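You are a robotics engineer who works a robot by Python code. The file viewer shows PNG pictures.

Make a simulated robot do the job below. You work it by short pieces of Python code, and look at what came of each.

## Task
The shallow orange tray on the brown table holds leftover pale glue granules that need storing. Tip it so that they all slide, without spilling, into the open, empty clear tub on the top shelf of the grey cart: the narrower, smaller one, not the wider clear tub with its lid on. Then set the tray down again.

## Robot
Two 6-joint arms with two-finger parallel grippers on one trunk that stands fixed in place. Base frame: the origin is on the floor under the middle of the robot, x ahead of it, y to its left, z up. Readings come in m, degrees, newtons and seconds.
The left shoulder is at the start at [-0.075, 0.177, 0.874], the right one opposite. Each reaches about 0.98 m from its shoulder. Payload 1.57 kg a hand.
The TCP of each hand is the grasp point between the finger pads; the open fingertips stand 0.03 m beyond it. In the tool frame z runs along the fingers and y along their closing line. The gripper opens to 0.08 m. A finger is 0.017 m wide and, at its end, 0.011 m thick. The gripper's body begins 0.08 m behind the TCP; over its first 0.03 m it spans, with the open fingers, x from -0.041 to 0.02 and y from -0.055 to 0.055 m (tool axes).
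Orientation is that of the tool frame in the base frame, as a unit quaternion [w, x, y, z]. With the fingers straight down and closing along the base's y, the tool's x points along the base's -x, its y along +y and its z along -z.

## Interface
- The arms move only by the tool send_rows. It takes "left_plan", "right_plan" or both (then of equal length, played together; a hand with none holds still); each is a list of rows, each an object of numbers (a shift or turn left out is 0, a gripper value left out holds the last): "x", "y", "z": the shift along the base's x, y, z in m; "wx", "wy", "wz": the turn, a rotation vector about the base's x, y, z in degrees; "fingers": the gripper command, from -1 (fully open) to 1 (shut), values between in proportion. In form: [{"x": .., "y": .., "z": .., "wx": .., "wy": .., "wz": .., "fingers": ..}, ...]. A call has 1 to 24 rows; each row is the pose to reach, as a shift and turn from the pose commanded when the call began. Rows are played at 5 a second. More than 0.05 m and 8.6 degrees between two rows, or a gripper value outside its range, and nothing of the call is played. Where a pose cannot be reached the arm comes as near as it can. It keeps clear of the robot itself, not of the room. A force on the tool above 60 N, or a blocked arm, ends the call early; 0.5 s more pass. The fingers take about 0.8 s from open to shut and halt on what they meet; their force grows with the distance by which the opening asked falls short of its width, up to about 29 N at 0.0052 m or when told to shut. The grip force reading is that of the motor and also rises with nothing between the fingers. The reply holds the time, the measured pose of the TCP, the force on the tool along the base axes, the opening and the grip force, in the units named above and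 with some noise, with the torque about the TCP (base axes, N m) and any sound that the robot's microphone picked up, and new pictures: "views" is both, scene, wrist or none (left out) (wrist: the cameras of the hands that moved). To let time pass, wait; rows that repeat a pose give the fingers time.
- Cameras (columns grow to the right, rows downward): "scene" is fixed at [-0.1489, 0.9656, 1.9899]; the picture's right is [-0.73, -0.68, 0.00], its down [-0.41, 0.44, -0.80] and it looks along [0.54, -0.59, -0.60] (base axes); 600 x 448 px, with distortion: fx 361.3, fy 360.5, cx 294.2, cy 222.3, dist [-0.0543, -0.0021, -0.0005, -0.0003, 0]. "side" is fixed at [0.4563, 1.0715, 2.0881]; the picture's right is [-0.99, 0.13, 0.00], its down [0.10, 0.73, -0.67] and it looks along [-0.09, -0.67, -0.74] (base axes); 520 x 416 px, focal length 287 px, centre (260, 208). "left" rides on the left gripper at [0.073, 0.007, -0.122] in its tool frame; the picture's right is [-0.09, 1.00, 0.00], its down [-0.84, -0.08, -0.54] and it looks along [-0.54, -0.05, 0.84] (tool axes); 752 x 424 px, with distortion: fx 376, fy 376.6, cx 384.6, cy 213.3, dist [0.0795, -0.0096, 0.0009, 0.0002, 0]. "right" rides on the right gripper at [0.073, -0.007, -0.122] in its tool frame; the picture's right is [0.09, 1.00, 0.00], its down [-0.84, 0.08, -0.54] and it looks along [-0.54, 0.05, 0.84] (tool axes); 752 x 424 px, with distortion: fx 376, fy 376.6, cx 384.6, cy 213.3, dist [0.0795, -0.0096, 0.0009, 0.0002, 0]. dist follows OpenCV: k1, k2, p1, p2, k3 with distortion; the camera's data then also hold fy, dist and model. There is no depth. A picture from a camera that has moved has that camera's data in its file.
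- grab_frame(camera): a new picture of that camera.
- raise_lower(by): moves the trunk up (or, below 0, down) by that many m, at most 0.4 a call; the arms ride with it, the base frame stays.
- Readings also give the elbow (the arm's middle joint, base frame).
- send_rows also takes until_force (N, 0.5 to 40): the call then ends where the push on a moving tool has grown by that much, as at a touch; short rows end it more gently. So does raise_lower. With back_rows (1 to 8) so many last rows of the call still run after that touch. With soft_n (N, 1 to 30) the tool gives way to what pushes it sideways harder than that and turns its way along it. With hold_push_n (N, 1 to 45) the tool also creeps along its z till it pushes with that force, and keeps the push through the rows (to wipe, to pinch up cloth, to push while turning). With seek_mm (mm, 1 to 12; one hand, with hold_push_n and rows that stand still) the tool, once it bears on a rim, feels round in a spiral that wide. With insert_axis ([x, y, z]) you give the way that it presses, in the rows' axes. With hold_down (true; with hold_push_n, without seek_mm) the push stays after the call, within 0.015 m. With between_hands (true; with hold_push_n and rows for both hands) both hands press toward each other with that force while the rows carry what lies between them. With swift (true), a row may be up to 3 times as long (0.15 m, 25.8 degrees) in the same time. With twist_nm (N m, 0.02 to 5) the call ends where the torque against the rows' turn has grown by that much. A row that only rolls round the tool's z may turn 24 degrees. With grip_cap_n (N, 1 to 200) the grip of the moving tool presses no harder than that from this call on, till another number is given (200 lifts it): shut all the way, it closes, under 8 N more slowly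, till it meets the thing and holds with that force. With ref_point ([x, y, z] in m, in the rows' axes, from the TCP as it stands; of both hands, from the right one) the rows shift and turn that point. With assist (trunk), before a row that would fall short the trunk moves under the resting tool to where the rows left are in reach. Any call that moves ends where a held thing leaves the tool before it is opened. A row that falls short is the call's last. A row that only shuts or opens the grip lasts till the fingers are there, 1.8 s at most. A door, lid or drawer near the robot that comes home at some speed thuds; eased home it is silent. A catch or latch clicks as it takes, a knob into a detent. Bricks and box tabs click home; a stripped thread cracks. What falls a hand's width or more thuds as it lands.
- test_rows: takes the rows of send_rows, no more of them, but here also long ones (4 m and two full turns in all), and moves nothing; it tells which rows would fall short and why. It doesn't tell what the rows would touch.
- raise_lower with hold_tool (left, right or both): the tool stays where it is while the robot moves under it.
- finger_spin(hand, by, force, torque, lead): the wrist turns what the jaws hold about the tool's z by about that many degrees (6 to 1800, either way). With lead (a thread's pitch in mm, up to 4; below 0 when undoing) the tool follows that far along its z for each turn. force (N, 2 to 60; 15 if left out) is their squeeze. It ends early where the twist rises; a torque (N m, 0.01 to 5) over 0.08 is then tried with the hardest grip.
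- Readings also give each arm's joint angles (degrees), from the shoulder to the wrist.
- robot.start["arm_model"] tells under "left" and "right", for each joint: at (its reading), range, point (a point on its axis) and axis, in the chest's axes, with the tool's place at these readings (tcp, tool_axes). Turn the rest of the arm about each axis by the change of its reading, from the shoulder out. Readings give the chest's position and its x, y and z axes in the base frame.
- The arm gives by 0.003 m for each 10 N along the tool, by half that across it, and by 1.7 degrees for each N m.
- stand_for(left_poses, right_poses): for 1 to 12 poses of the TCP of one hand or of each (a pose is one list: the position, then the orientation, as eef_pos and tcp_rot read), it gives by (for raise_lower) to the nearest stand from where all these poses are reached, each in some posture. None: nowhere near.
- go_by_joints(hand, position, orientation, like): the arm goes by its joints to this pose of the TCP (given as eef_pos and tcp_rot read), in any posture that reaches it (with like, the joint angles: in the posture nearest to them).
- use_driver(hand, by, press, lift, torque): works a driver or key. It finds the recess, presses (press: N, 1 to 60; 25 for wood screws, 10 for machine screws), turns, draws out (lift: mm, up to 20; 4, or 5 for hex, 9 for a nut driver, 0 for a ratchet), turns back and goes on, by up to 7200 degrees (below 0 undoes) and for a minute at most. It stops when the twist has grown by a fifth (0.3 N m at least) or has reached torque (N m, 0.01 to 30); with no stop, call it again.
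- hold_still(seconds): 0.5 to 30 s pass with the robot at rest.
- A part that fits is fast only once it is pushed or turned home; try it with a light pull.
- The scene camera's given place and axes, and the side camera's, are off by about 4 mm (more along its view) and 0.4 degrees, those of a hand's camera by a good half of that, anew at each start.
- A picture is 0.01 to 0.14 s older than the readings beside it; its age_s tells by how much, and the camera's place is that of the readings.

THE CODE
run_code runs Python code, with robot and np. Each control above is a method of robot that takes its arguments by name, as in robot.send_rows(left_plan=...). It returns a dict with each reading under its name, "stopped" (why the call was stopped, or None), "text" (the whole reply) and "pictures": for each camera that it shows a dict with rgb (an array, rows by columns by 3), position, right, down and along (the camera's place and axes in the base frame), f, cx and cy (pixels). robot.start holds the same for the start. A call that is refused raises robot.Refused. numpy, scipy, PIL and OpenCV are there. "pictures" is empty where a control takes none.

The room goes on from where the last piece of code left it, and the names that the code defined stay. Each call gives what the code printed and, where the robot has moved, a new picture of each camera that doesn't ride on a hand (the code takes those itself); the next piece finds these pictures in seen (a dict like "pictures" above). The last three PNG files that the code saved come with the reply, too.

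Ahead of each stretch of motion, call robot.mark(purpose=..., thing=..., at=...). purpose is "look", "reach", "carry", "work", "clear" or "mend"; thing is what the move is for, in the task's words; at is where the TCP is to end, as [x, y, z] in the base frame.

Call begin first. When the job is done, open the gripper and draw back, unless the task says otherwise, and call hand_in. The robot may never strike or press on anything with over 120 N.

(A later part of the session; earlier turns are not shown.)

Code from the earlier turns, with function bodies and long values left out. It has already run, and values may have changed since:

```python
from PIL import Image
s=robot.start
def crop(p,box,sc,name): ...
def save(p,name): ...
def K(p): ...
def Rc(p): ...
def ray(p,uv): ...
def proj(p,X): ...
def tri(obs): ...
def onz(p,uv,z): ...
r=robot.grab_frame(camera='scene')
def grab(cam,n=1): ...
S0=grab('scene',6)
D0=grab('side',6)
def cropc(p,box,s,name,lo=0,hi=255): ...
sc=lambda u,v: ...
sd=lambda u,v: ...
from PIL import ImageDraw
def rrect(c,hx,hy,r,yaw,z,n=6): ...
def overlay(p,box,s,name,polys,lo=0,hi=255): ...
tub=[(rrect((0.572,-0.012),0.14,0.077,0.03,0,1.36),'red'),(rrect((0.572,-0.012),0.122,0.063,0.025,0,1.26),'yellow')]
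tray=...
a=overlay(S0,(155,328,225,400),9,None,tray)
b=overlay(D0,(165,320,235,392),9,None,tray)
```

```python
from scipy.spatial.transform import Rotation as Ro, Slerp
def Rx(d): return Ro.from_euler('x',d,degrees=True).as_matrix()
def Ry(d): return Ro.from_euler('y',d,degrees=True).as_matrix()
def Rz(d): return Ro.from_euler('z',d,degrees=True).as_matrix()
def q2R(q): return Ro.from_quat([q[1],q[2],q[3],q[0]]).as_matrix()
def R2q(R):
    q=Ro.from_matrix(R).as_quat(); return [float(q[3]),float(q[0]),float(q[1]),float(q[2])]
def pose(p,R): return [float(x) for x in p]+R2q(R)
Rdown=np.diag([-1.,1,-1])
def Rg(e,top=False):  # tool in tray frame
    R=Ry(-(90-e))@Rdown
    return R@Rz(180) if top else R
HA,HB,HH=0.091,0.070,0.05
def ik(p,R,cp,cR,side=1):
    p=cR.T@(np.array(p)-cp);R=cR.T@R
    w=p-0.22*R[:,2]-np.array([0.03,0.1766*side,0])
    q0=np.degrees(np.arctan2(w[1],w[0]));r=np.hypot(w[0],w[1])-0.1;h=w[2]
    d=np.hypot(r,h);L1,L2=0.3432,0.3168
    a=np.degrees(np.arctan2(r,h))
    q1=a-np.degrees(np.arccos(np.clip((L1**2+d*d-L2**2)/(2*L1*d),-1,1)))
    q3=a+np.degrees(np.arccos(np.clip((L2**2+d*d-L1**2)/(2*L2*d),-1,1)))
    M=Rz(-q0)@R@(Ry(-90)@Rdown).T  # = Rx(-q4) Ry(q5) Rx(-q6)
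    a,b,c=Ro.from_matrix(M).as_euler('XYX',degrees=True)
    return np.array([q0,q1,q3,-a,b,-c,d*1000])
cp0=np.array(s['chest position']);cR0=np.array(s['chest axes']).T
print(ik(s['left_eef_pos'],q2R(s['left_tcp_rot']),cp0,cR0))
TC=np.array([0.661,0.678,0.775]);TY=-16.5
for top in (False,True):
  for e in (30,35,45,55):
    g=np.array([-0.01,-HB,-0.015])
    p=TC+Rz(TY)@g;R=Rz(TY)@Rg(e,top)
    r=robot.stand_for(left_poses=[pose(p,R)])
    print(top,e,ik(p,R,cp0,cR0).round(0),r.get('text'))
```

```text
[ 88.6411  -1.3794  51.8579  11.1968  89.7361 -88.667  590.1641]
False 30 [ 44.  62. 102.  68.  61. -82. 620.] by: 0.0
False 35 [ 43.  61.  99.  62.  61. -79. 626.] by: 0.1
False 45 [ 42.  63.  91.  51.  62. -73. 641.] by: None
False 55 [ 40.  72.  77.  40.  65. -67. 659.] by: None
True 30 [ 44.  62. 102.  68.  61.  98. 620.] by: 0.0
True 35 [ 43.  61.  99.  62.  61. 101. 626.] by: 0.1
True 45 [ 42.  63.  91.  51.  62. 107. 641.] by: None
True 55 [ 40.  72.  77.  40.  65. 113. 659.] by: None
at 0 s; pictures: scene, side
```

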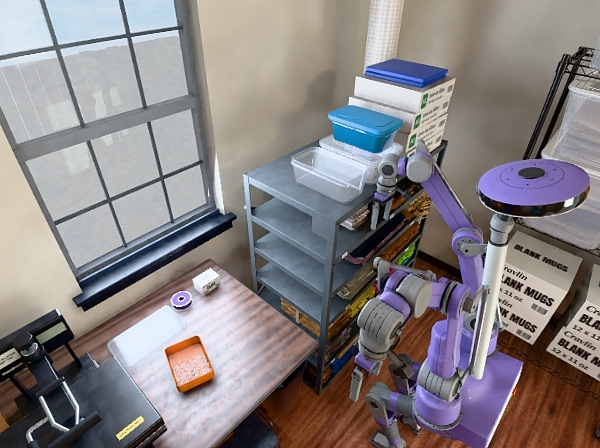

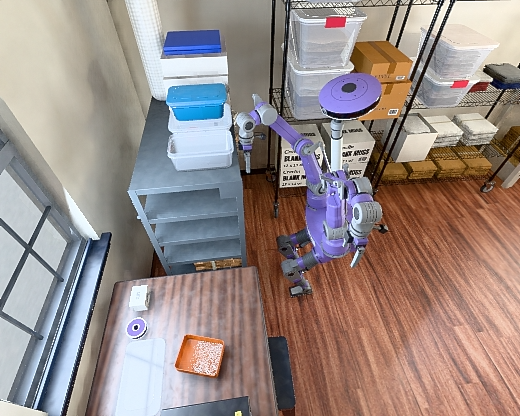

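```python
def row(p0,R0,p,R,f=None):
    d=np.array(p)-np.array(p0);w=Ro.from_matrix(R@R0.T).as_rotvec(degrees=True)
    r=dict(x=float(d[0]),y=float(d[1]),z=float(d[2]),wx=float(w[0]),wy=float(w[1]),wz=float(w[2]))
    if f is not None: r['fingers']=float(f)
    return r
pL=np.array(s['left_eef_pos']);RL=q2R(s['left_tcp_rot'])
for e in (30,35,40,45,50):
  for ga in (-0.01,-0.03):
    g=np.array([ga,-HB,-0.015])
    p=TC+Rz(TY)@g;R=Rz(TY)@Rg(e)
    r=robot.test_rows(left_plan=[row(pL,RL,p,R)])
    print(e,ga,ik(p,R,cp0,cR0).round(0),r.get('text'))
def pourpose(e,top,ga,lip,psi,phi,th,la=0.0):
    RT=Rz(psi)@Ry(-phi)@Rx(-th)
    c=np.array(lip)-RT@np.array([la,HB,0])
    return c+RT@np.array([ga,-HB,-0.015]),RT@Rg(e,top),c,RT
for e in (30,40):
  for th,lz in ((0,1.44),(30,1.43),(60,1.41),(90,1.39),(130,1.375)):
    p,R,_,_=pourpose(e,False,-0.02,(0.572,-0.01,lz),-10,0,th)
    r=robot.stand_for(left_poses=[pose(p,R)])
    print(e,th,(p-0.22*R[:,2]).round(3),r['text'])
```

```text
30 -0.01 [ 44.  62. 102.  68.  61. -82. 620.] every row is in reach
30 -0.03 [ 45.  60. 104.  68.  62. -83. 610.] every row is in reach
35 -0.01 [ 43.  61.  99.  62.  61. -79. 626.] every row is in reach
35 -0.03 [ 45.  59. 102.  63.  62. -80. 615.] every row is in reach
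40 -0.01 [ 43.  62.  95.  56.  62. -76. 633.] every row is in reach
40 -0.03 [ 44.  59.  98.  57.  63. -77. 622.] every row is in reach
45 -0.01 [ 42.  63.  91.  51.  62. -73. 641.] every row is in reach
45 -0.03 [ 43.  60.  95.  51.  63. -74. 630.] every row is in reach
50 -0.01 [ 41.  65.  86.  45.  63. -70. 650.] every row is in reach
50 -0.03 [ 42.  61.  91.  46.  64. -71. 639.] every row is in reach
30 0 [ 0.34  -0.111  1.535] by: None
30 30 [ 0.352 -0.046  1.582] by: None
30 60 [0.367 0.039 1.579] by: None
30 90 [0.381 0.12  1.53 ] by: None
30 130 [0.393 0.187 1.421] by: 0.1
40 0 [ 0.362 -0.115  1.566] by: None
40 30 [ 0.376 -0.034  1.609] by: None
40 60 [0.393 0.062 1.594] by: None
40 90 [0.408 0.147 1.53 ] by: None
40 130 [0.419 0.207 1.401] by: 0.1
at 0 s; pictures: scene, side
```

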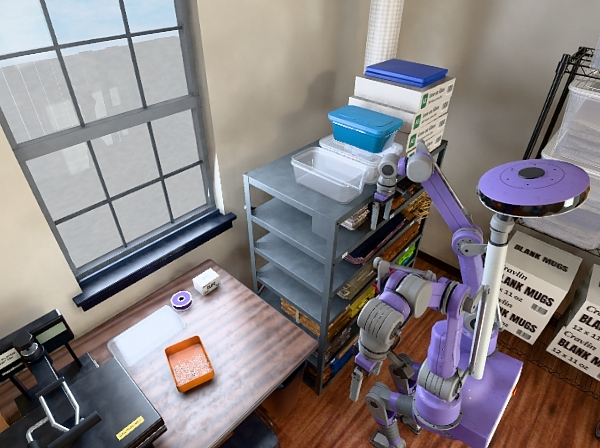

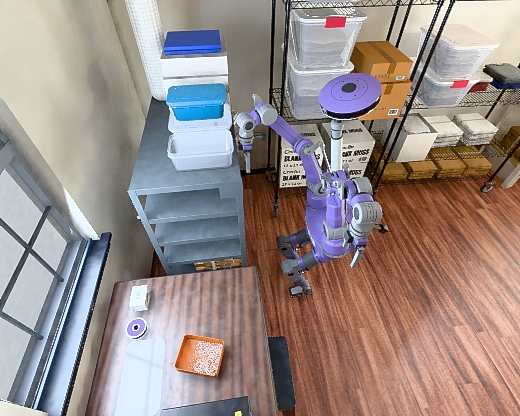

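```python
for e in (30,40):
  for th,lz in ((0,1.44),(30,1.43),(60,1.41),(90,1.39),(130,1.375)):
    p,R,_,_=pourpose(e,False,-0.02,(0.572,-0.01,lz),-10,0,th)
    r=robot.test_rows(left_plan=[row(pL,RL,p,R)])
    print(e,th,(p-0.22*R[:,2]).round(3),r['text'])
print(r)
R=Rg(0)
for x in (0.3,0.4,0.5):
  for z in (1.35,1.4,1.45,1.5,1.55,1.6):
    p=np.array([x+0.22,0.2,z])
    r=robot.test_rows(left_plan=[row(pL,RL,p,R)])
    print(x,z,ik(p,R,cp0,cR0).round(0),robot.stand_for(left_poses=[pose(p,R)])['text'],r['text'])
```

```text
ture reaches the last pose from here; with assist the robot looks for a place from which the rows are in reach)
30 60 [0.367 0.039 1.579] left hand would fall short: row 1 (row 1: joint 3 at its end (1 is at the shoulder); short by 0.643 m and 59.0 degrees; no clear posture reaches the last pose from here; with assist the robot looks for a place from which the rows are in reach)
30 90 [0.381 0.12  1.53 ] left hand would fall short: row 1 (row 1: joint 3 at its end (1 is at the shoulder); short by 0.62 m and 76.0 degrees; the last pose is in reach with the trunk moved by 0.15 m; with assist the robot looks for a place from which the rows are in reach)
30 130 [0.393 0.187 1.421] left hand would fall short: row 1 (row 1: joint 3 at its end (1 is at the shoulder); short by 0.544 m and 95.0 degrees; the last pose is in reach with the trunk moved by 0.05 m; with assist the robot looks for a place from which the rows are in reach)
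40 0 [ 0.362 -0.115  1.566] left hand would fall short: row 1 (row 1: joint 3 at its end (1 is at the shoulder); short by 0.613 m and 36.0 degrees; no clear posture reaches the last pose from here; with assist the robot looks for a place from which the rows are in reach)
40 30 [ 0.376 -0.034  1.609] left hand would fall short: row 1 (row 1: joint 3 at its end (1 is at the shoulder); short by 0.651 m and 42.0 degrees; no clear posture reaches the last pose from here; with assist the robot looks for a place from which the rows are in reach)
40 60 [0.393 0.062 1.594] left hand would fall short: row 1 (row 1: joint 3 at its end (1 is at the shoulder); short by 0.654 m and 56.0 degrees; no clear posture reaches the last pose from here; with assist the robot looks for a place from which the rows are in reach)
40 90 [0.408 0.147 1.53 ] left hand would fall short: row 1 (row 1: joint 3 at its end (1 is at the shoulder); short by 0.627 m and 74.0 degrees; the last pose is in reach with the trunk moved by 0.15 m; with assist the robot looks for a place from which the rows are in reach)
40 130 [0.419 0.207 1.401] left hand would fall short: row 1 (row 1: joint 3, 5 at its end (1 is at the shoulder); short by 0.556 m and 96.0 degrees; the last pose is in reach with the trunk moved by 0.05 m; with assist the robot looks for a place from which the rows are in reach)
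{'stopped': None, 'text': 'left hand would fall short: row 1 (row 1: joint 3, 5 at its end (1 is at the shoulder); short by 0.556 m and 96.0 degrees; the last pose is in reach with the trunk moved by 0.05 m; with assist the robot looks for a place from which the rows are in reach)', 'left hand would fall short': 'row 1 (row 1: joint 3, 5 at its end (1 is at the shoulder); short by 0.556 m and 96.0 degrees; the last pose is in reach with the trunk moved by 0.05 m; with assist the robot looks for a place from which the rows are in reach)', 'pictures': {}}
0.3 1.35 [   5.  -11.   50.  156.   12. -156.  568.] by: 0.0 left hand would fall short: row 1 (row 1: the arm would meet the robot's body; short by 0.276 m and 42.0 degrees; another posture of the arm reaches the last pose; with assist the robot looks for a place from which the rows are in reach)
0.3 1.4 [   5.   -5.   39.  156.   12. -155.  612.] by: 0.1 every row is in reach
0.3 1.45 [   5.    9.   19.  155.   13. -154.  657.] by: 0.1 left hand would fall short: row 1 (row 1: joint 3 at its end (1 is at the shoulder); short by 0.333 m and 47.0 degrees; the last pose is in reach with the trunk moved by 0.05 m; with assist the robot looks for a place from which the rows are in reach)
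0.3 1.5 [   6.   12.   12.  154.   13. -153.  703.] by: 0.1 left hand would fall short: row 1 (row 1: joint 3 at its end (1 is at the shoulder); short by 0.436 m and 59.0 degrees; the last pose is in reach with the trunk moved by 0.1 m; with assist the robot looks for a place from which the rows are in reach)
0.3 1.55 [   6.   11.   11.  153.   13. -152.  749.] by: None left hand would fall short: row 1 (row 1: joint 3 at its end (1 is at the shoulder); short by 0.502 m and 65.0 degrees; the last pose is in reach with the trunk moved by 0.15 m; with assist the robot looks for a place from which the rows are in reach)
0.3 1.6 [   6.    9.    9.  152.   13. -151.  796.] by: None left hand would fall short: row 1 (row 1: joint 3 at its end (1 is at the shoulder); short by 0.554 m and 70.0 degrees; the last pose is in reach with the trunk moved by 0.15 m; with assist the robot looks for a place from which the rows are in reach)
0.4 1.35 [   4.    8.   46.  162.   12. -162.  623.] by: 0.1 every row is in reach
0.4 1.4 [   4.   23.   23.  162.   12. -161.  664.] by: 0.1 left hand would fall short: row 1 (row 1: joint 3 at its end (1 is at the shoulder); short by 0.014 m and 1.0 degrees; the last pose is in reach with the trunk moved by 0.05 m; with assist the robot looks for a place from which the rows are in reach)
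0.4 1.45 [   4.   21.   21.  161.   12. -161.  705.] by: 0.1 left hand would fall short: row 1 (row 1: joint 3 at its end (1 is at the shoulder); short by 0.419 m and 52.0 degrees; the last pose is in reach with the trunk moved by 0.1 m; with assist the robot looks for a place from which the rows are in reach)
0.4 1.5 [   4.   19.   19.  161.   12. -160.  748.] by: 0.1 left hand would fall short: row 1 (row 1: joint 3 at its end (1 is at the shoulder); short by 0.51 m and 62.0 degrees; the last pose is in reach with the trunk moved by 0.1 m; with assist the robot looks for a place from which the rows are in reach)
0.4 1.55 [   4.   17.   17.  160.   12. -160.  791.] by: None left hand would fall short: row 1 (row 1: joint 3 at its end (1 is at the shoulder); short by 0.569 m and 67.0 degrees; the last pose is in reach with the trunk moved by 0.15 m; with assist the robot looks for a place from which the rows are in reach)
0.4 1.6 [   4.   16.   16.  160.   12. -159.  836.] by: None left hand would fall short: row 1 (row 1: joint 3 at its end (1 is at the shoulder); short by 0.62 m and 72.0 degrees; no clear posture reaches the last pose from here; with assist the robot looks for a place from which the rows are in reach)
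0.5 1.35 [   3.   33.   33.  166.   12. -165.  688.] by: 0.1 left hand would fall short: row 1 (row 1: joint 3 at its end (1 is at the shoulder); short by 0.072 m and 8.0 degrees; the last pose is in reach with the trunk moved by 0.1 m; with assist the robot looks for a place from which the rows are in reach)
0.5 1.4 [   3.   30.   30.  165.   12. -165.  725.] by: 0.1 left hand would fall short: row 1 (row 1: joint 3 at its end (1 is at the shoulder); short by 0.282 m and 32.0 degrees; the last pose is in reach with the trunk moved by 0.15 m; with assist the robot looks for a place from which the rows are in reach)
0.5 1.45 [   3.   27.   27.  165.   12. -165.  763.] by: None left hand would fall short: row 1 (row 1: joint 3 at its end (1 is at the shoulder); short by 0.509 m and 57.0 degrees; the last pose is in reach with the trunk moved by 0.15 m; with assist the robot looks for a place from which the rows are in reach)
0.5 1.5 [   3.   25.   25.  165.   12. -164.  803.] by: None left hand would fall short: row 1 (row 1: joint 3 at its end (1 is at the shoulder); short by 0.589 m and 65.0 degrees; the last pose is in reach with the trunk moved by 0.15 m; with assist the robot looks for a place from which the rows are in reach)
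0.5 1.55 [   3.   23.   23.  164.   12. -164.  844.] by: None left hand would fall short: row 1 (row 1: joint 3 at its end (1 is at the shoulder); short by 0.647 m and 70.0 degrees; no clear posture reaches the last pose from here; with assist the robot looks for a place from which the rows are in reach)
0.5 1.6 [   3.   21.   21.  164.   12. -164.  885.] by: None left hand would fall short: row 1 (row 1: joint 3 at its end (1 is at the shoulder); short by 0.692 m and 72.0 degrees; no clear posture reaches the last pose from here; with assist the robot looks for a place from which the rows are in reach)
at 0 s; pictures: scene, side
```

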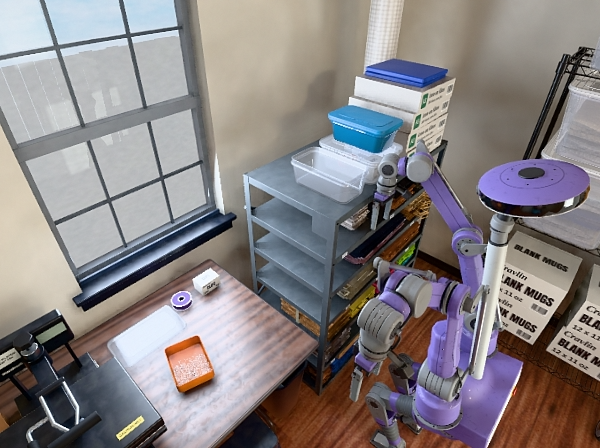

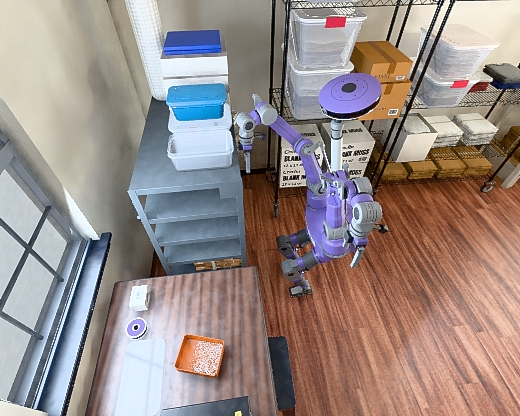

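```python
import re,time
def need(w,R):
    p=np.array(w)+0.22*R[:,2]
    t=robot.test_rows(left_plan=[row(pL,RL,p,R)])['text']
    m=re.search(r'trunk moved by (-?[\d.]+) m',t)
    if m: return float(m.group(1))
    if 'every row' in t or 'another posture' in t: return 0.
    return 9.
t0=time.time();B=[]
R=Rg(35)
for lev in (0.15,):
  for x in (0.3,0.38,0.46,0.54,0.62):
    lo,hi=1.2,1.7
    for i in range(8):
        m=(lo+hi)/2
        if need((x,0.177,m),R)<=lev+0.03: lo=m
        else: hi=m
    B.append((lev,x,lo,hi));print(B[-1],need((x,0.177,lo),R),time.time()-t0)
```

```text
(0.15, 0.3, 1.616015625, 1.61796875) 0.15 1.32891845703125
(0.15, 0.38, 1.592578125, 1.59453125) 0.15 2.765882968902588
(0.15, 0.46, 1.54375, 1.545703125) 0.15 4.319198846817017
(0.15, 0.54, 1.471484375, 1.4734375) 0.15 5.799098968505859
(0.15, 0.62, 1.369921875, 1.371875) 0.15 7.065057277679443
at 0 s; pictures: scene, side
```

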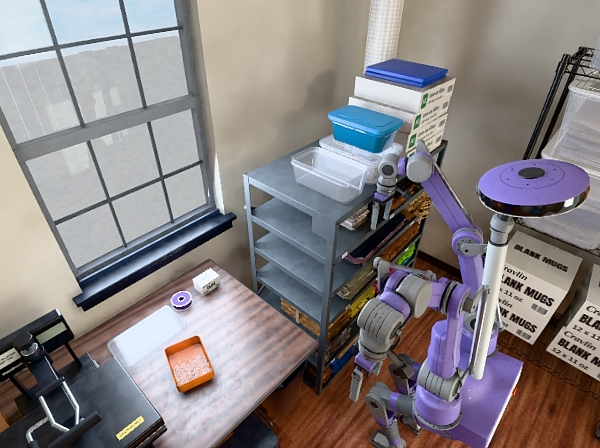

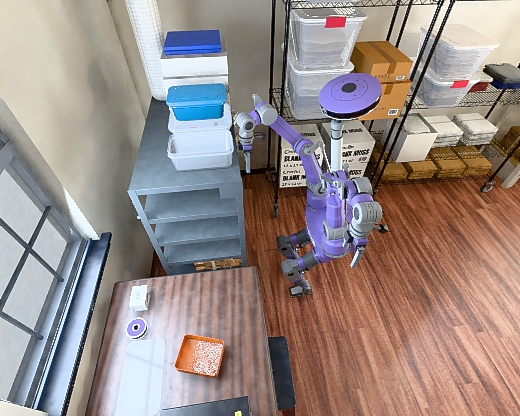

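```python
cp1=np.array([-0.058,0,1.05]);cR1=Ry(2.5)
E=35;GA=-0.02
g=np.array([GA,-HB,-0.012]);print('grasp',ik(TC+Rz(TY)@g,Rz(TY)@Rg(E),cp1,cR1).round(0))
for th,ly,lz in ((0,0.07,1.435),(30,0.04,1.425),(60,0.01,1.405),(90,-0.012,1.38),(115,-0.022,1.375),(140,-0.025,1.375)):
    p,R,_,_=pourpose(E,False,GA,(0.572,ly,lz),-5,0,th)
    print(th,p.round(3),(p-0.22*R[:,2]).round(3),ik(p,R,cp1,cR1).round(0))
def ease(n):
    t=np.arange(1,n+1)/n;return t*t*(3-2*t)
def lin(p0,R0,p1,R1,n):
    w=Ro.from_matrix(R1@R0.T).as_rotvec()
    return [(p0+(p1-p0)*u,Ro.from_rotvec(w*u).as_matrix()@R0) for u in ease(n)]
pR=np.array(s['right_eef_pos']);RR=q2R(s['right_tcp_rot'])
p1=TC+Rz(TY)@np.array([-0.15,-HB,0.09]);R1=Rz(TY)@Rg(55)
n=20
pathL=lin(pL,RL,p1,R1,n)
# right: back from the cart first, then aside
pR1=np.array([0.26,-0.30,1.11]);c=np.array([0.27,-0.10,1.18])
pathR=[((1-u)**2*pR+2*u*(1-u)*c+u*u*pR1,RR) for u in ease(n)]
rowsL=[row(pL,RL,p,R,-1+u) for (p,R),u in zip(pathL,ease(n))]
rowsR=[row(pR,RR,p,R) for p,R in pathR]
for (p,R),(q,Q) in list(zip(pathL,pathR))[1::3]: print(p.round(3),ik(p,R,cp0,cR0).round(0),ik(q,Q,cp0,cR0,-1).round(0))
print(p1,robot.test_rows(left_plan=rowsL,right_plan=rowsR)['text'])
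```

```text
grasp [ 45.  81. 128.  54.  66. -75. 605.]
0 [ 0.54  -0.068  1.42 ] [ 0.36  -0.052  1.546] [-32.  12.  56. -36.  41.  43. 612.]
30 [ 0.541 -0.087  1.482] [ 0.367 -0.008  1.591] [-26.  16.  43.  -5.  28.  40. 642.]
60 [ 0.545 -0.071  1.519] [0.375 0.054 1.582] [-18.  11.  48.  50.  23.  11. 626.]
90 [ 0.551 -0.025  1.52 ] [0.382 0.116 1.52 ] [ -9.   2.  63.  94.  31.  -5. 570.]
115 [0.556 0.025 1.508] [0.386 0.155 1.455] [ -3.  -2.  75. 117.  38.  -2. 518.]
140 [0.561 0.074 1.476] [0.388 0.17  1.38 ] [ -1.  -3.  89. 138.  40.   2. 461.]
[0.051 0.521 1.172] [ 87.  -1.  53.  12.  89. -87. 586.] [ 18.  11.  33.   4.  79. -19. 648.]
[0.11  0.538 1.131] [ 79.  -1.  60.  17.  88. -82. 569.] [ 17.   4.  37.   3.  79. -18. 633.]
[0.2   0.565 1.07 ] [ 70.   4.  71.  23.  84. -77. 552.] [ 13.  -4.  41.   3.  79. -14. 611.]
[0.302 0.595 0.999] [ 62.  14.  81.  30.  80. -74. 551.] [  4. -11.  44.   1.  79.  -4. 584.]
[0.398 0.624 0.933] [ 56.  27.  87.  36.  76. -74. 571.] [-10. -15.  48.  -2.  79.  10. 560.]
[0.469 0.645 0.884] [ 53.  39.  89.  41.  73. -75. 599.] [-22. -16.  53.  -4.  80.  23. 545.]
[0.497 0.653 0.865] [ 51.  44.  88.  43.  72. -76. 613.] [-27. -15.  55.  -5.  80.  27. 540.]
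[0.4973 0.6535 0.865 ] every row is in reach
at 0 s; pictures: scene, side
```

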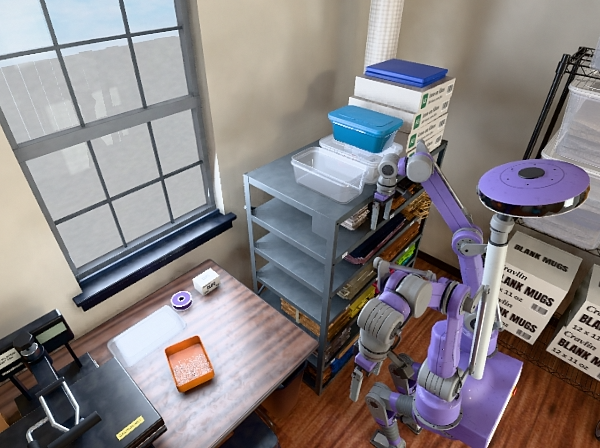

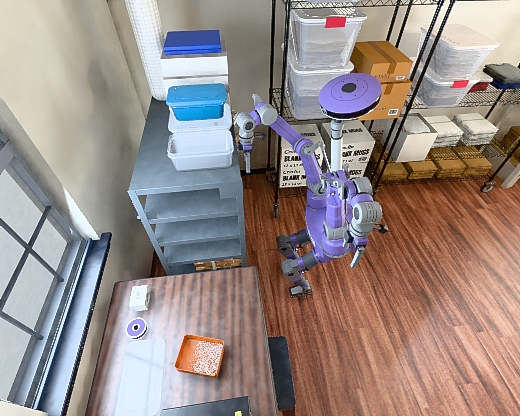

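```python
robot.mark(purpose='reach',thing='shallow orange tray',at=[float(x) for x in TC+Rz(TY)@np.array([GA,-HB,-0.012])])
r=robot.send_rows(left_plan=rowsL,right_plan=rowsR,views='wrist')
print(r['text'])
L1=grab('left',3)
overlay(L1,(0,0,752,424),1.6,'a.png',[(rrect(TC,HA,HB,0.015,TY,0.775),'blue'),(rrect(TC,HA,HB,0.015,TY,0.725),'green')])
```

```text
time_s: 4.5
left_eef_pos: [0.4967, 0.6539, 0.8663]
left_tcp_rot: [0.298, 0.136, 0.944, -0.044]
left_force: [0.3, -0.4, 0.2]
left_wrist_torque: [-0.03, -0.02, 0.01]
left_opening: 0.042
left_grasp_force: 0.0
left_joint angles: [51.5, 44.1, 0.0, 88.0, 43.1, 72.0, -76.1]
left_elbow: [0.1205, 0.3628, 1.0875]
right_eef_pos: [0.2596, -0.3015, 1.111]
right_tcp_rot: [-0.001, 0.001, 1.0, 0.0]
right_force: [0.8, 0.8, -0.1]
right_wrist_torque: [0.01, -0.01, -0.02]
right_opening: 0.0799
right_grasp_force: 0.0
right_joint angles: [27.5, -15.2, 0.0, 54.8, 5.3, 80.0, -28.0]
right_elbow: [-0.0867, -0.1333, 1.2156]
left joints allow a turn about the tool's z of: [90.0, -240.0]
right joints allow a turn about the tool's z of: [200.0, -140.0]
trunk travel left (down, up): [-0.155, 0.173]
chest position: [-0.1045, -0.0007, 0.8801]
chest axes: [[0.9806, 0.0, -0.1962], [0.0, 1.0, 0.0], [0.1962, 0.0, 0.9806]]
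at 4 s; pictures: scene, side, a.png
```

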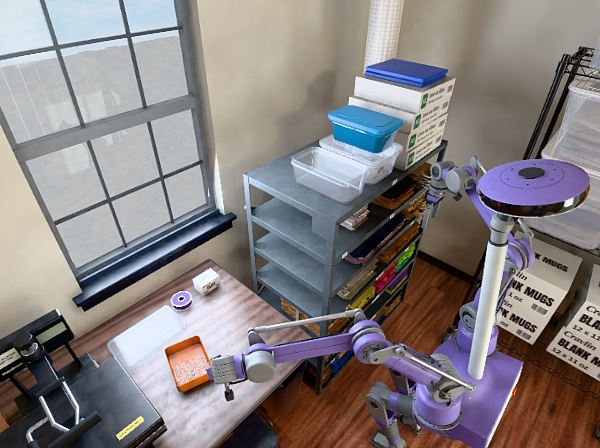

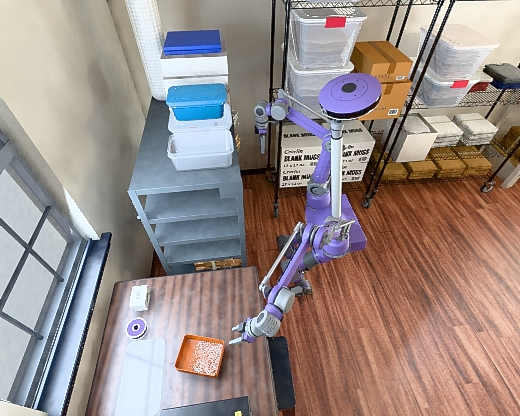

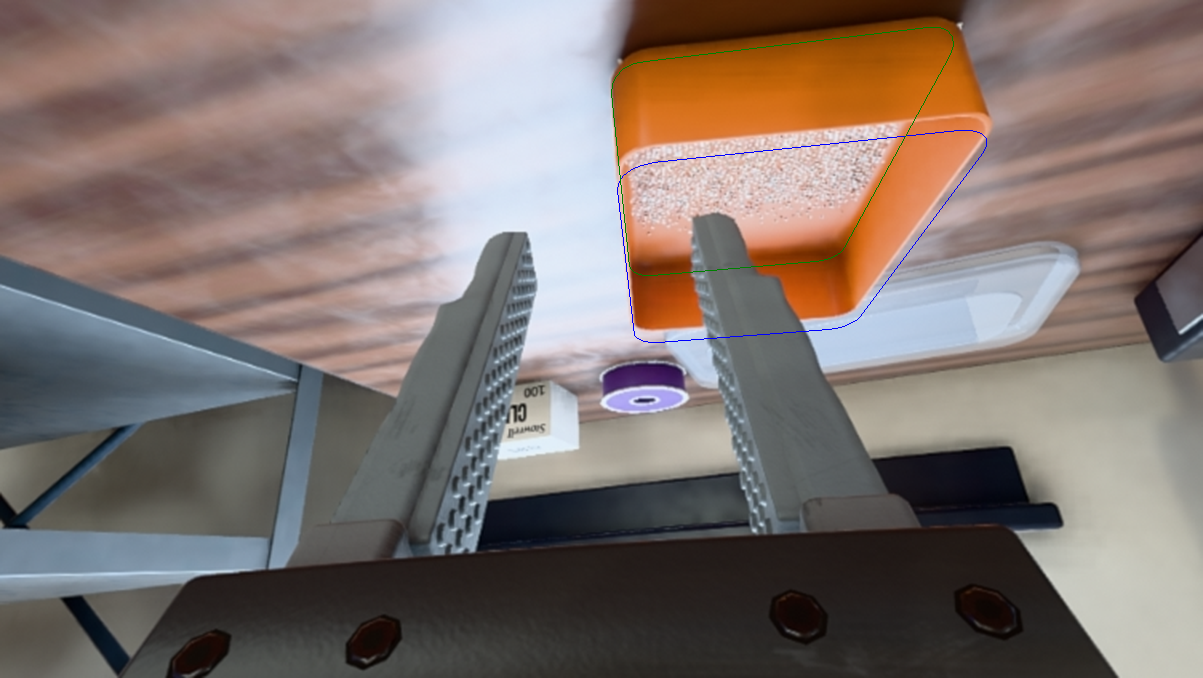

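```python
cropc(L1,(370,0,630,220),4.5,'a.png')
S1=grab('scene',4);D1=grab('side',4)
a=overlay(S1,(275,95,415,215),5,None,[]);b=overlay(D1,(145,70,265,190),5,None,[])
Image.fromarray(np.hstack([np.array(a),np.array(b)])).save('b.png')
```

```text
at 4 s; pictures: a.png, b.png
```

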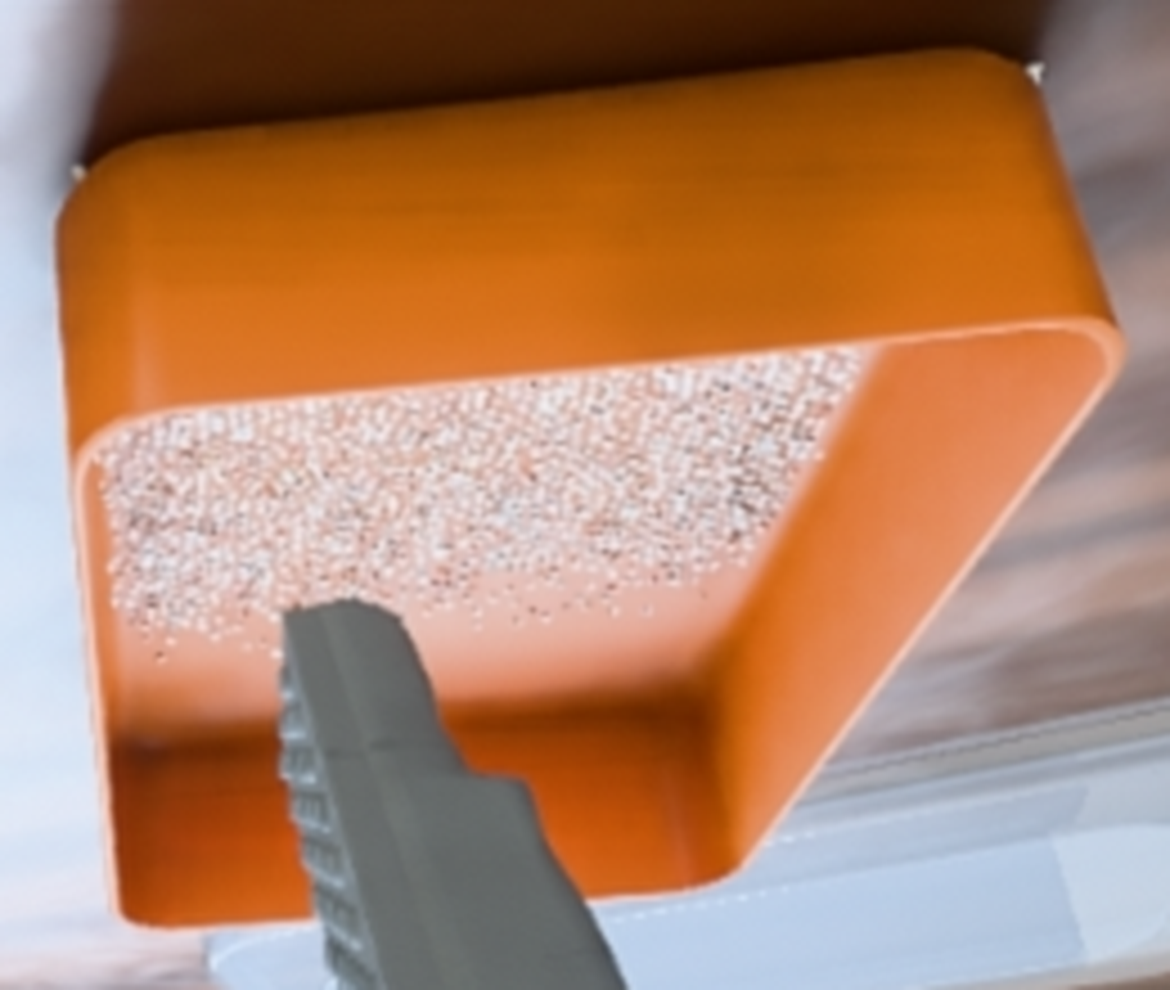

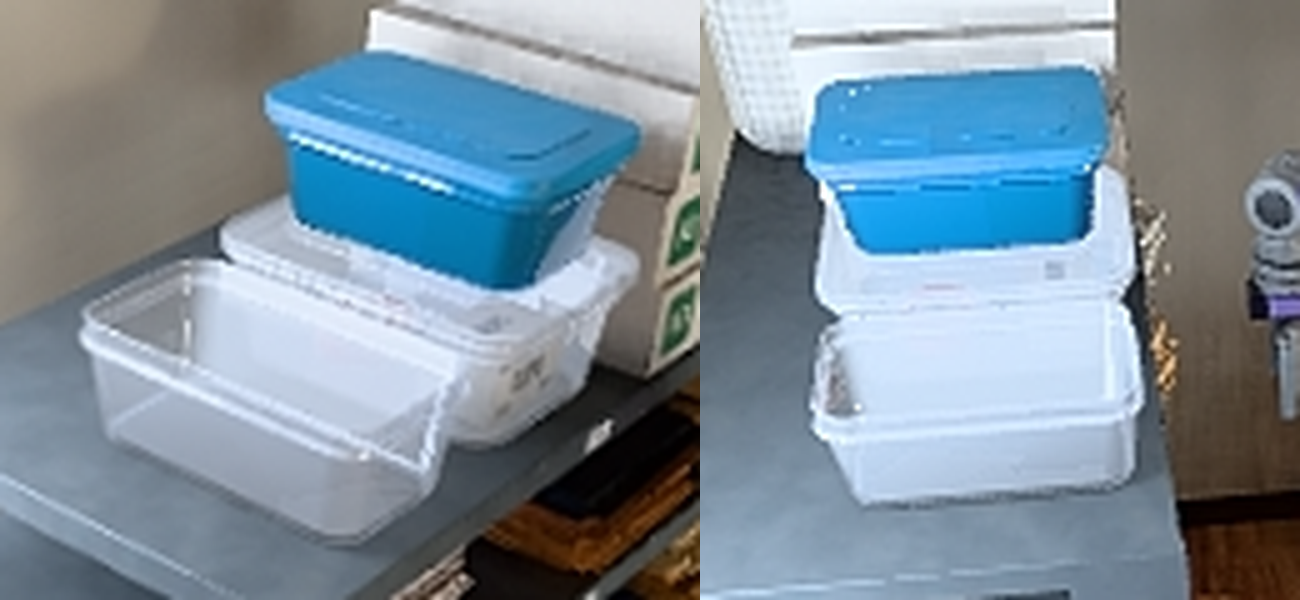

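```python
from scipy.optimize import least_squares
lc=lambda u,v:(370+u/4.5-.5,0+v/4.5-.5)
rimL=[lc(*q) for q in [(200,406),(500,376),(800,346),(1030,324),(1112,340),(1060,438),(950,590),(830,755),(742,868),(650,892),(280,922),(160,927),(116,900),(102,740),(86,540),(90,448)]]
baseL=[lc(*q) for q in [(220,130),(500,95),(750,66),(930,48)]]
sc=lambda u,v:(155+u/9-.5,328+v/9-.5);sd=lambda u,v:(165+(u-630)/9-.5,320+v/9-.5)
rimS=[sc(*q) for q in [(150,165),(330,84),(430,140),(505,310),(450,412),(270,495),(110,290),(170,460)]]
rimD=[sd(*q) for q in [(880,140),(1100,176),(1150,280),(1118,440),(1020,495),(800,455),(745,335),(790,200)]]
def dpoly(p,X,pts):
    uv=proj(p,X);a=uv[:-1];b=uv[1:];out=[]
    for q in np.array(pts):
        t=np.clip(((q-a)*(b-a)).sum(1)/(((b-a)**2).sum(1)+1e-9),0,1)
        d=np.linalg.norm(a+t[:,None]*(b-a)-q,axis=1);i=d.argmin()
        e=b[i]-a[i];f=q-a[i]
        out.append(d[i]*np.sign(e[0]*f[1]-e[1]*f[0]))
    return np.array(out)
def sh(p,d): q=dict(p);q['position']=np.array(p['position'])+d;return q
def res(x):
    cx,cy,z,ha,hb,rr,yaw,zb=x[:8]
    X=rrect((cx,cy),ha,hb,rr,yaw,z)
    return np.r_[dpoly(L1,X,rimL),dpoly(L1,rrect((cx,cy),ha,hb,rr,yaw,zb),baseL),2*dpoly(sh(S0,x[8:11]),X,rimS),2*dpoly(sh(D0,x[11:14]),X,rimD),x[8:]/0.008]
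o=least_squares(res,[0.661,0.678,0.77,0.09,0.07,0.012,-16.5,0.725]+[0]*6,x_scale=[.01]*6+[1,.01]+[.01]*6)
print(o.x,np.abs(o.fun).max())
```

```text
[  0.6607   0.6794   0.7672   0.0898   0.0703   0.0131 -16.9935   0.7184
  -0.0056   0.0033  -0.0007   0.0006   0.0016  -0.0033] 1.2711927637394205
at 4 s; pictures: none, as the robot has not moved
```

```python
TC=np.array([0.6607,0.6794,0.7672]);TY=-17.0;HA,HB,HH=0.090,0.070,0.049
r=robot.raise_lower(by=0.17,hold_tool='both');print(r['text'])
cp1=np.array(r['chest position']);cR1=np.array(r['chest axes']).T
L2=grab('left',3)
overlay(L2,(0,0,752,424),1.6,'a.png',[(rrect(TC,HA,HB,0.013,TY,TC[2]),'blue'),(rrect(TC,HA,HB,0.013,TY,TC[2]-HH),'green')])
for e in (33,35,38):
  for ga in (-0.02,-0.03):
    g=np.array([ga,-HB+0.001,-0.013]);print('grasp',e,ga,ik(TC+Rz(TY)@g,Rz(TY)@Rg(e),cp1,cR1).round(1))
for th,ly,lz in ((0,0.07,1.435),(30,0.04,1.425),(60,0.01,1.405),(90,-0.012,1.38),(115,-0.022,1.375),(140,-0.025,1.375)):
    p,R,_,_=pourpose(E,False,GA,(0.572,ly,lz),-5,0,th)
    print(th,p.round(3),(p-0.22*R[:,2]).round(3),ik(p,R,cp1,cR1).round(0))
```

```text
time_s: 7.7
left_eef_pos: [0.4959, 0.6531, 0.8651]
left_tcp_rot: [0.298, 0.135, 0.944, -0.044]
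left_force: [0.1, 0.4, 0.2]
left_wrist_torque: [-0.01, 0.01, -0.02]
left_opening: 0.042
left_grasp_force: 0.0
left_joint angles: [52.4, 54.7, 0.0, 122.4, 36.8, 76.0, -73.8]
left_elbow: [0.1644, 0.3992, 1.2282]
right_eef_pos: [0.2585, -0.2996, 1.111]
right_tcp_rot: [-0.001, 0.001, 1.0, 0.0]
right_force: [0.2, 0.4, 0.0]
right_wrist_torque: [-0.02, -0.01, 0.0]
right_opening: 0.0799
right_grasp_force: 0.1
right_joint angles: [25.6, -22.2, 0.0, 92.5, 1.8, 86.3, -25.6]
right_elbow: [-0.1122, -0.1176, 1.3714]
trunk travel left (down, up): [-0.325, 0.003]
chest position: [-0.0512, -0.0004, 1.0487]
chest axes: [[0.9974, 0.0, -0.0717], [0.0, 1.0, 0.0], [0.0717, 0.0, 0.9974]]
grasp 33 -0.02 [ 46.2  80.7 127.8  57.9  66.1 -77.2 605.2]
grasp 33 -0.03 [ 46.9  80.  128.9  58.1  66.8 -77.6 601.1]
grasp 35 -0.02 [ 45.9  80.1 127.1  55.7  66.4 -76.1 605.3]
grasp 35 -0.03 [ 46.6  79.4 128.2  55.9  67.  -76.6 601.1]
grasp 38 -0.02 [ 45.4  79.3 126.   52.4  66.8 -74.6 605.9]
grasp 38 -0.03 [ 46.1  78.5 127.1  52.6  67.3 -75.1 601.6]
0 [ 0.54  -0.068  1.42 ] [ 0.36  -0.052  1.546] [-33.  10.  54. -39.  41.  46. 612.]
30 [ 0.541 -0.087  1.482] [ 0.367 -0.008  1.591] [-28.  14.  41.  -9.  26.  43. 642.]
60 [ 0.545 -0.071  1.519] [0.375 0.054 1.582] [-19.   9.  45.  50.  21.  10. 627.]
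90 [ 0.551 -0.025  1.52 ] [0.382 0.116 1.52 ] [ -9.  -0.  60.  96.  31.  -8. 571.]
115 [0.556 0.025 1.508] [0.386 0.155 1.455] [ -3.  -4.  73. 119.  38.  -5. 518.]
140 [0.561 0.074 1.476] [0.388 0.17  1.38 ] [ -1.  -5.  86. 139.  41.   1. 460.]
at 8 s; pictures: scene, side, a.png
```

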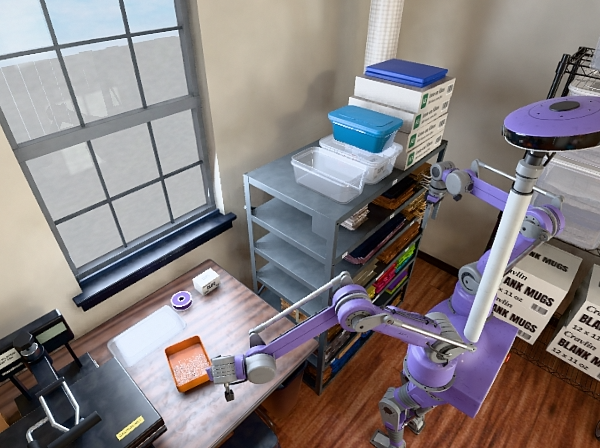

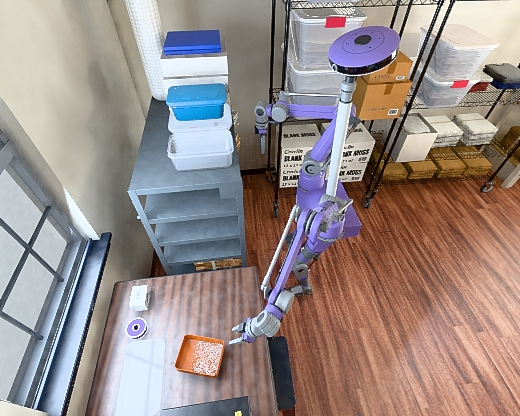

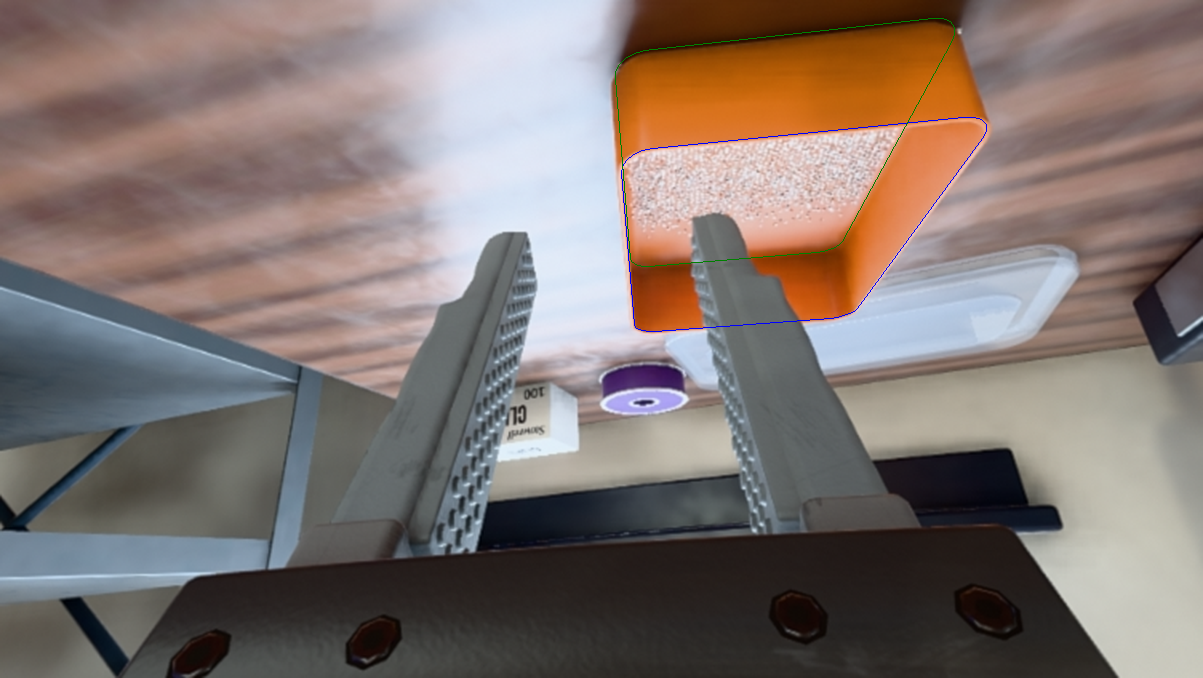

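```python
def rd(r): return np.array(r['left_eef_pos']),q2R(r['left_tcp_rot'])
cmd=list(rd(r))
def brief(r):
    for k in ('stopped','time_s','left_eef_pos','left_tcp_rot','left_force','left_wrist_torque','left_opening','left_grasp_force','left_joint angles','chest position'): print(k,r.get(k))
    for l in r['text'].split('\n'):
        if not l.startswith(('left_','right','time','chest','trunk','left joints')): print('>>',l)
def mk(path,f=None):
    return [row(cmd[0],cmd[1],p,R,None if f is None else (f[i] if hasattr(f,'__len__') else f)) for i,(p,R) in enumerate(path)]
def play(path,f=None,**kw):
    global last
    r=robot.send_rows(left_plan=mk(path,f),**kw);last=r
    if r['stopped']: cmd[:]=rd(r)
    else: cmd[:]=path[-1]
    return r
G=np.array([GA,-HB+0.001,-0.013])
pg=TC+Rz(TY)@G;Rgr=Rz(TY)@Rg(E)
c=TC+Rz(TY)@np.array([-0.04,-HB+0.001,0.07]);p0=cmd[0].copy()
n=11
path=[((1-u)**2*p0+2*u*(1-u)*c+u*u*pg,R) for u,(_,R) in zip(ease(n),lin(p0,cmd[1],pg,Rgr,n))]
t=robot.test_rows(left_plan=mk(path))['text'];print(t)
if 'every row' in t:
    robot.mark(purpose='reach',thing='shallow orange tray',at=[float(x) for x in pg])
    r=play(path,list(-0.0+0.25*ease(n)));brief(r);print(pg,R2q(Rgr))
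    L3=grab('left',2)
    overlay(L3,(0,0,752,424),1.6,'a.png',[(rrect(TC,HA,HB,0.013,TY,TC[2]),'blue'),(rrect(TC,HA,HB,0.013,TY,TC[2]-HH),'green')])
    a=overlay(grab('scene',3),(155,320,255,410),7,None,[]);b=overlay(grab('side',3),(165,300,265,390),7,None,[])
    Image.fromarray(np.hstack([np.array(a),np.array(b)])).save('b.png')
```

```text
every row is in reach
stopped None
time_s 10.2
left_eef_pos [0.6235, 0.6198, 0.7563]
left_tcp_rot [0.456, 0.135, 0.877, -0.068]
left_force [-0.2, -0.1, -0.6]
left_wrist_torque [0.02, 0.01, -0.03]
left_opening 0.0299
left_grasp_force 0.0
left_joint angles [45.8, 80.0, 0.0, 126.6, 55.6, 66.5, -76.4]
chest position [-0.051, 0.0003, 1.049]
[0.6214 0.6193 0.7542] [0.45667670337481486, 0.13110854891765822, 0.877267784987132, -0.0682507906121847]
at 11 s; pictures: scene, side, a.png, b.png
```

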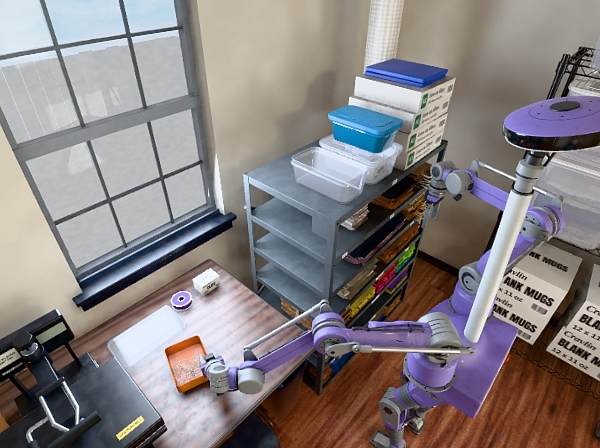

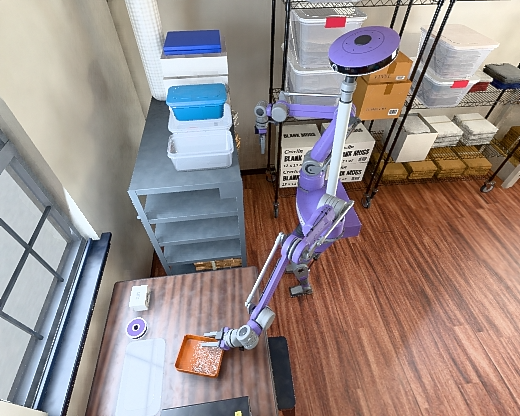

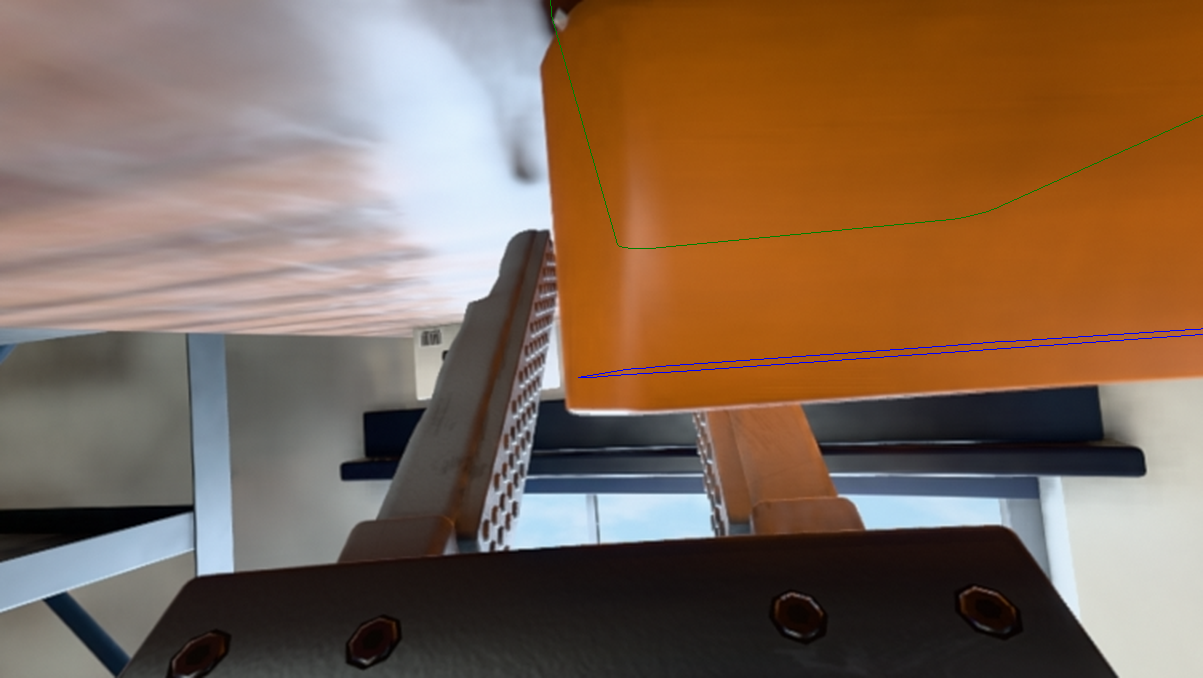

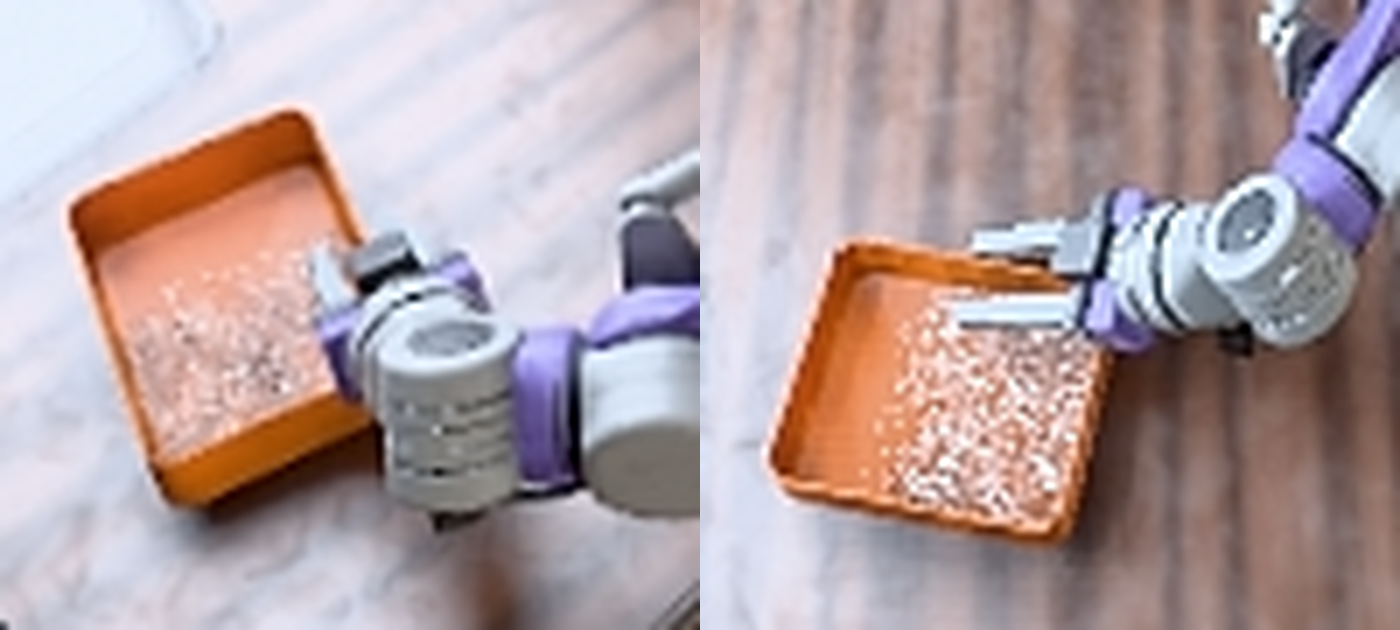

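```python
l3=lambda u,v:(u/1.6-.5,v/1.6-.5)
rim3=[l3(*q) for q in [(568,411),(700,410),(850,402),(1000,392),(1180,379)]]
def res2(x):
    cx,cy,z,ha,hb,rr,yaw,zb=x[:8]
    X=rrect((cx,cy),ha,hb,rr,yaw,z)
    return np.r_[res(x),0.3*dpoly(L3,X[10:19],rim3)]
o=least_squares(res2,o.x,x_scale=[.01]*6+[1,.01]+[.01]*6);print(o.x,np.abs(o.fun).max())
r=play([(pg,Rgr)],1.0);brief(r)
pgm,Rgm=rd(r)
L4=grab('left',1);save(L4,'a.png')
```

```text
[  0.654    0.6797   0.7712   0.0883   0.0689   0.0136 -16.9345   0.7239
  -0.0054   0.0011  -0.0069  -0.0044  -0.0014  -0.0096] 1.5848376787962857
stopped None
time_s 11.3
left_eef_pos [0.6233, 0.6197, 0.7565]
left_tcp_rot [0.455, 0.134, 0.878, -0.068]
left_force [-0.2, -0.6, -0.3]
left_wrist_torque [-0.03, -0.01, 0.0]
left_opening 0.0029
left_grasp_force 29.4
left_joint angles [45.8, 80.0, 0.0, 126.6, 55.6, 66.5, -76.3]
chest position [-0.051, 0.0001, 1.049]
at 11 s; pictures: scene, side, a.png
```

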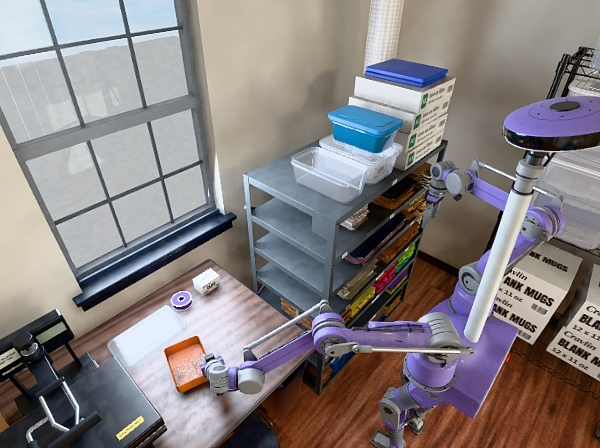

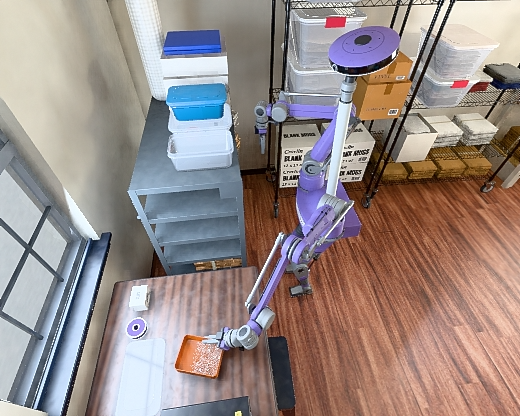

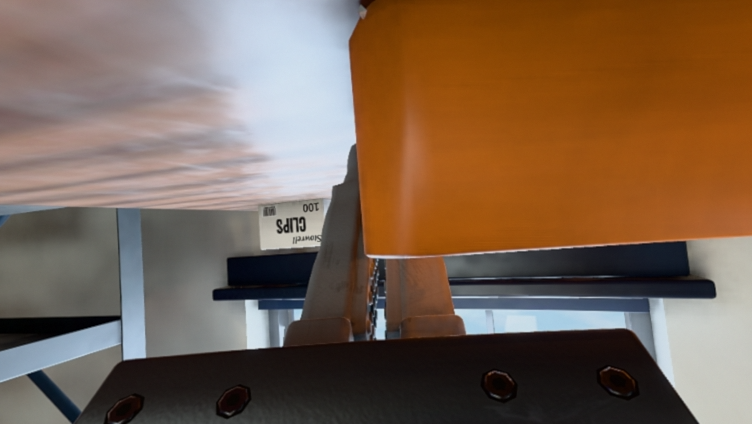

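```python
G=np.array([-0.014,-0.068,-0.015]);HA,HB,HH=0.089,0.0695,0.048
robot.mark(purpose='carry',thing='shallow orange tray',at=[0.545,0.02,1.45])
p2=pg+np.array([-0.005,-0.01,0.16])
r=play(lin(pg,Rgr,p2,Rgr,8));brief(r)
L5=grab('left',1)
Image.fromarray(np.vstack([L4['rgb'],L5['rgb']])).save('a.png')
```

```text
stopped None
time_s 13.4
left_eef_pos [0.6178, 0.6091, 0.9152]
left_tcp_rot [0.455, 0.133, 0.878, -0.069]
left_force [-0.5, -0.1, -1.9]
left_wrist_torque [-0.07, 0.07, -0.01]
left_opening 0.0029
left_grasp_force 29.4
left_joint angles [46.3, 58.7, 0.0, 117.9, 55.7, 67.0, -76.6]
chest position [-0.0509, 0.0002, 1.049]
at 13 s; pictures: scene, side, a.png
```

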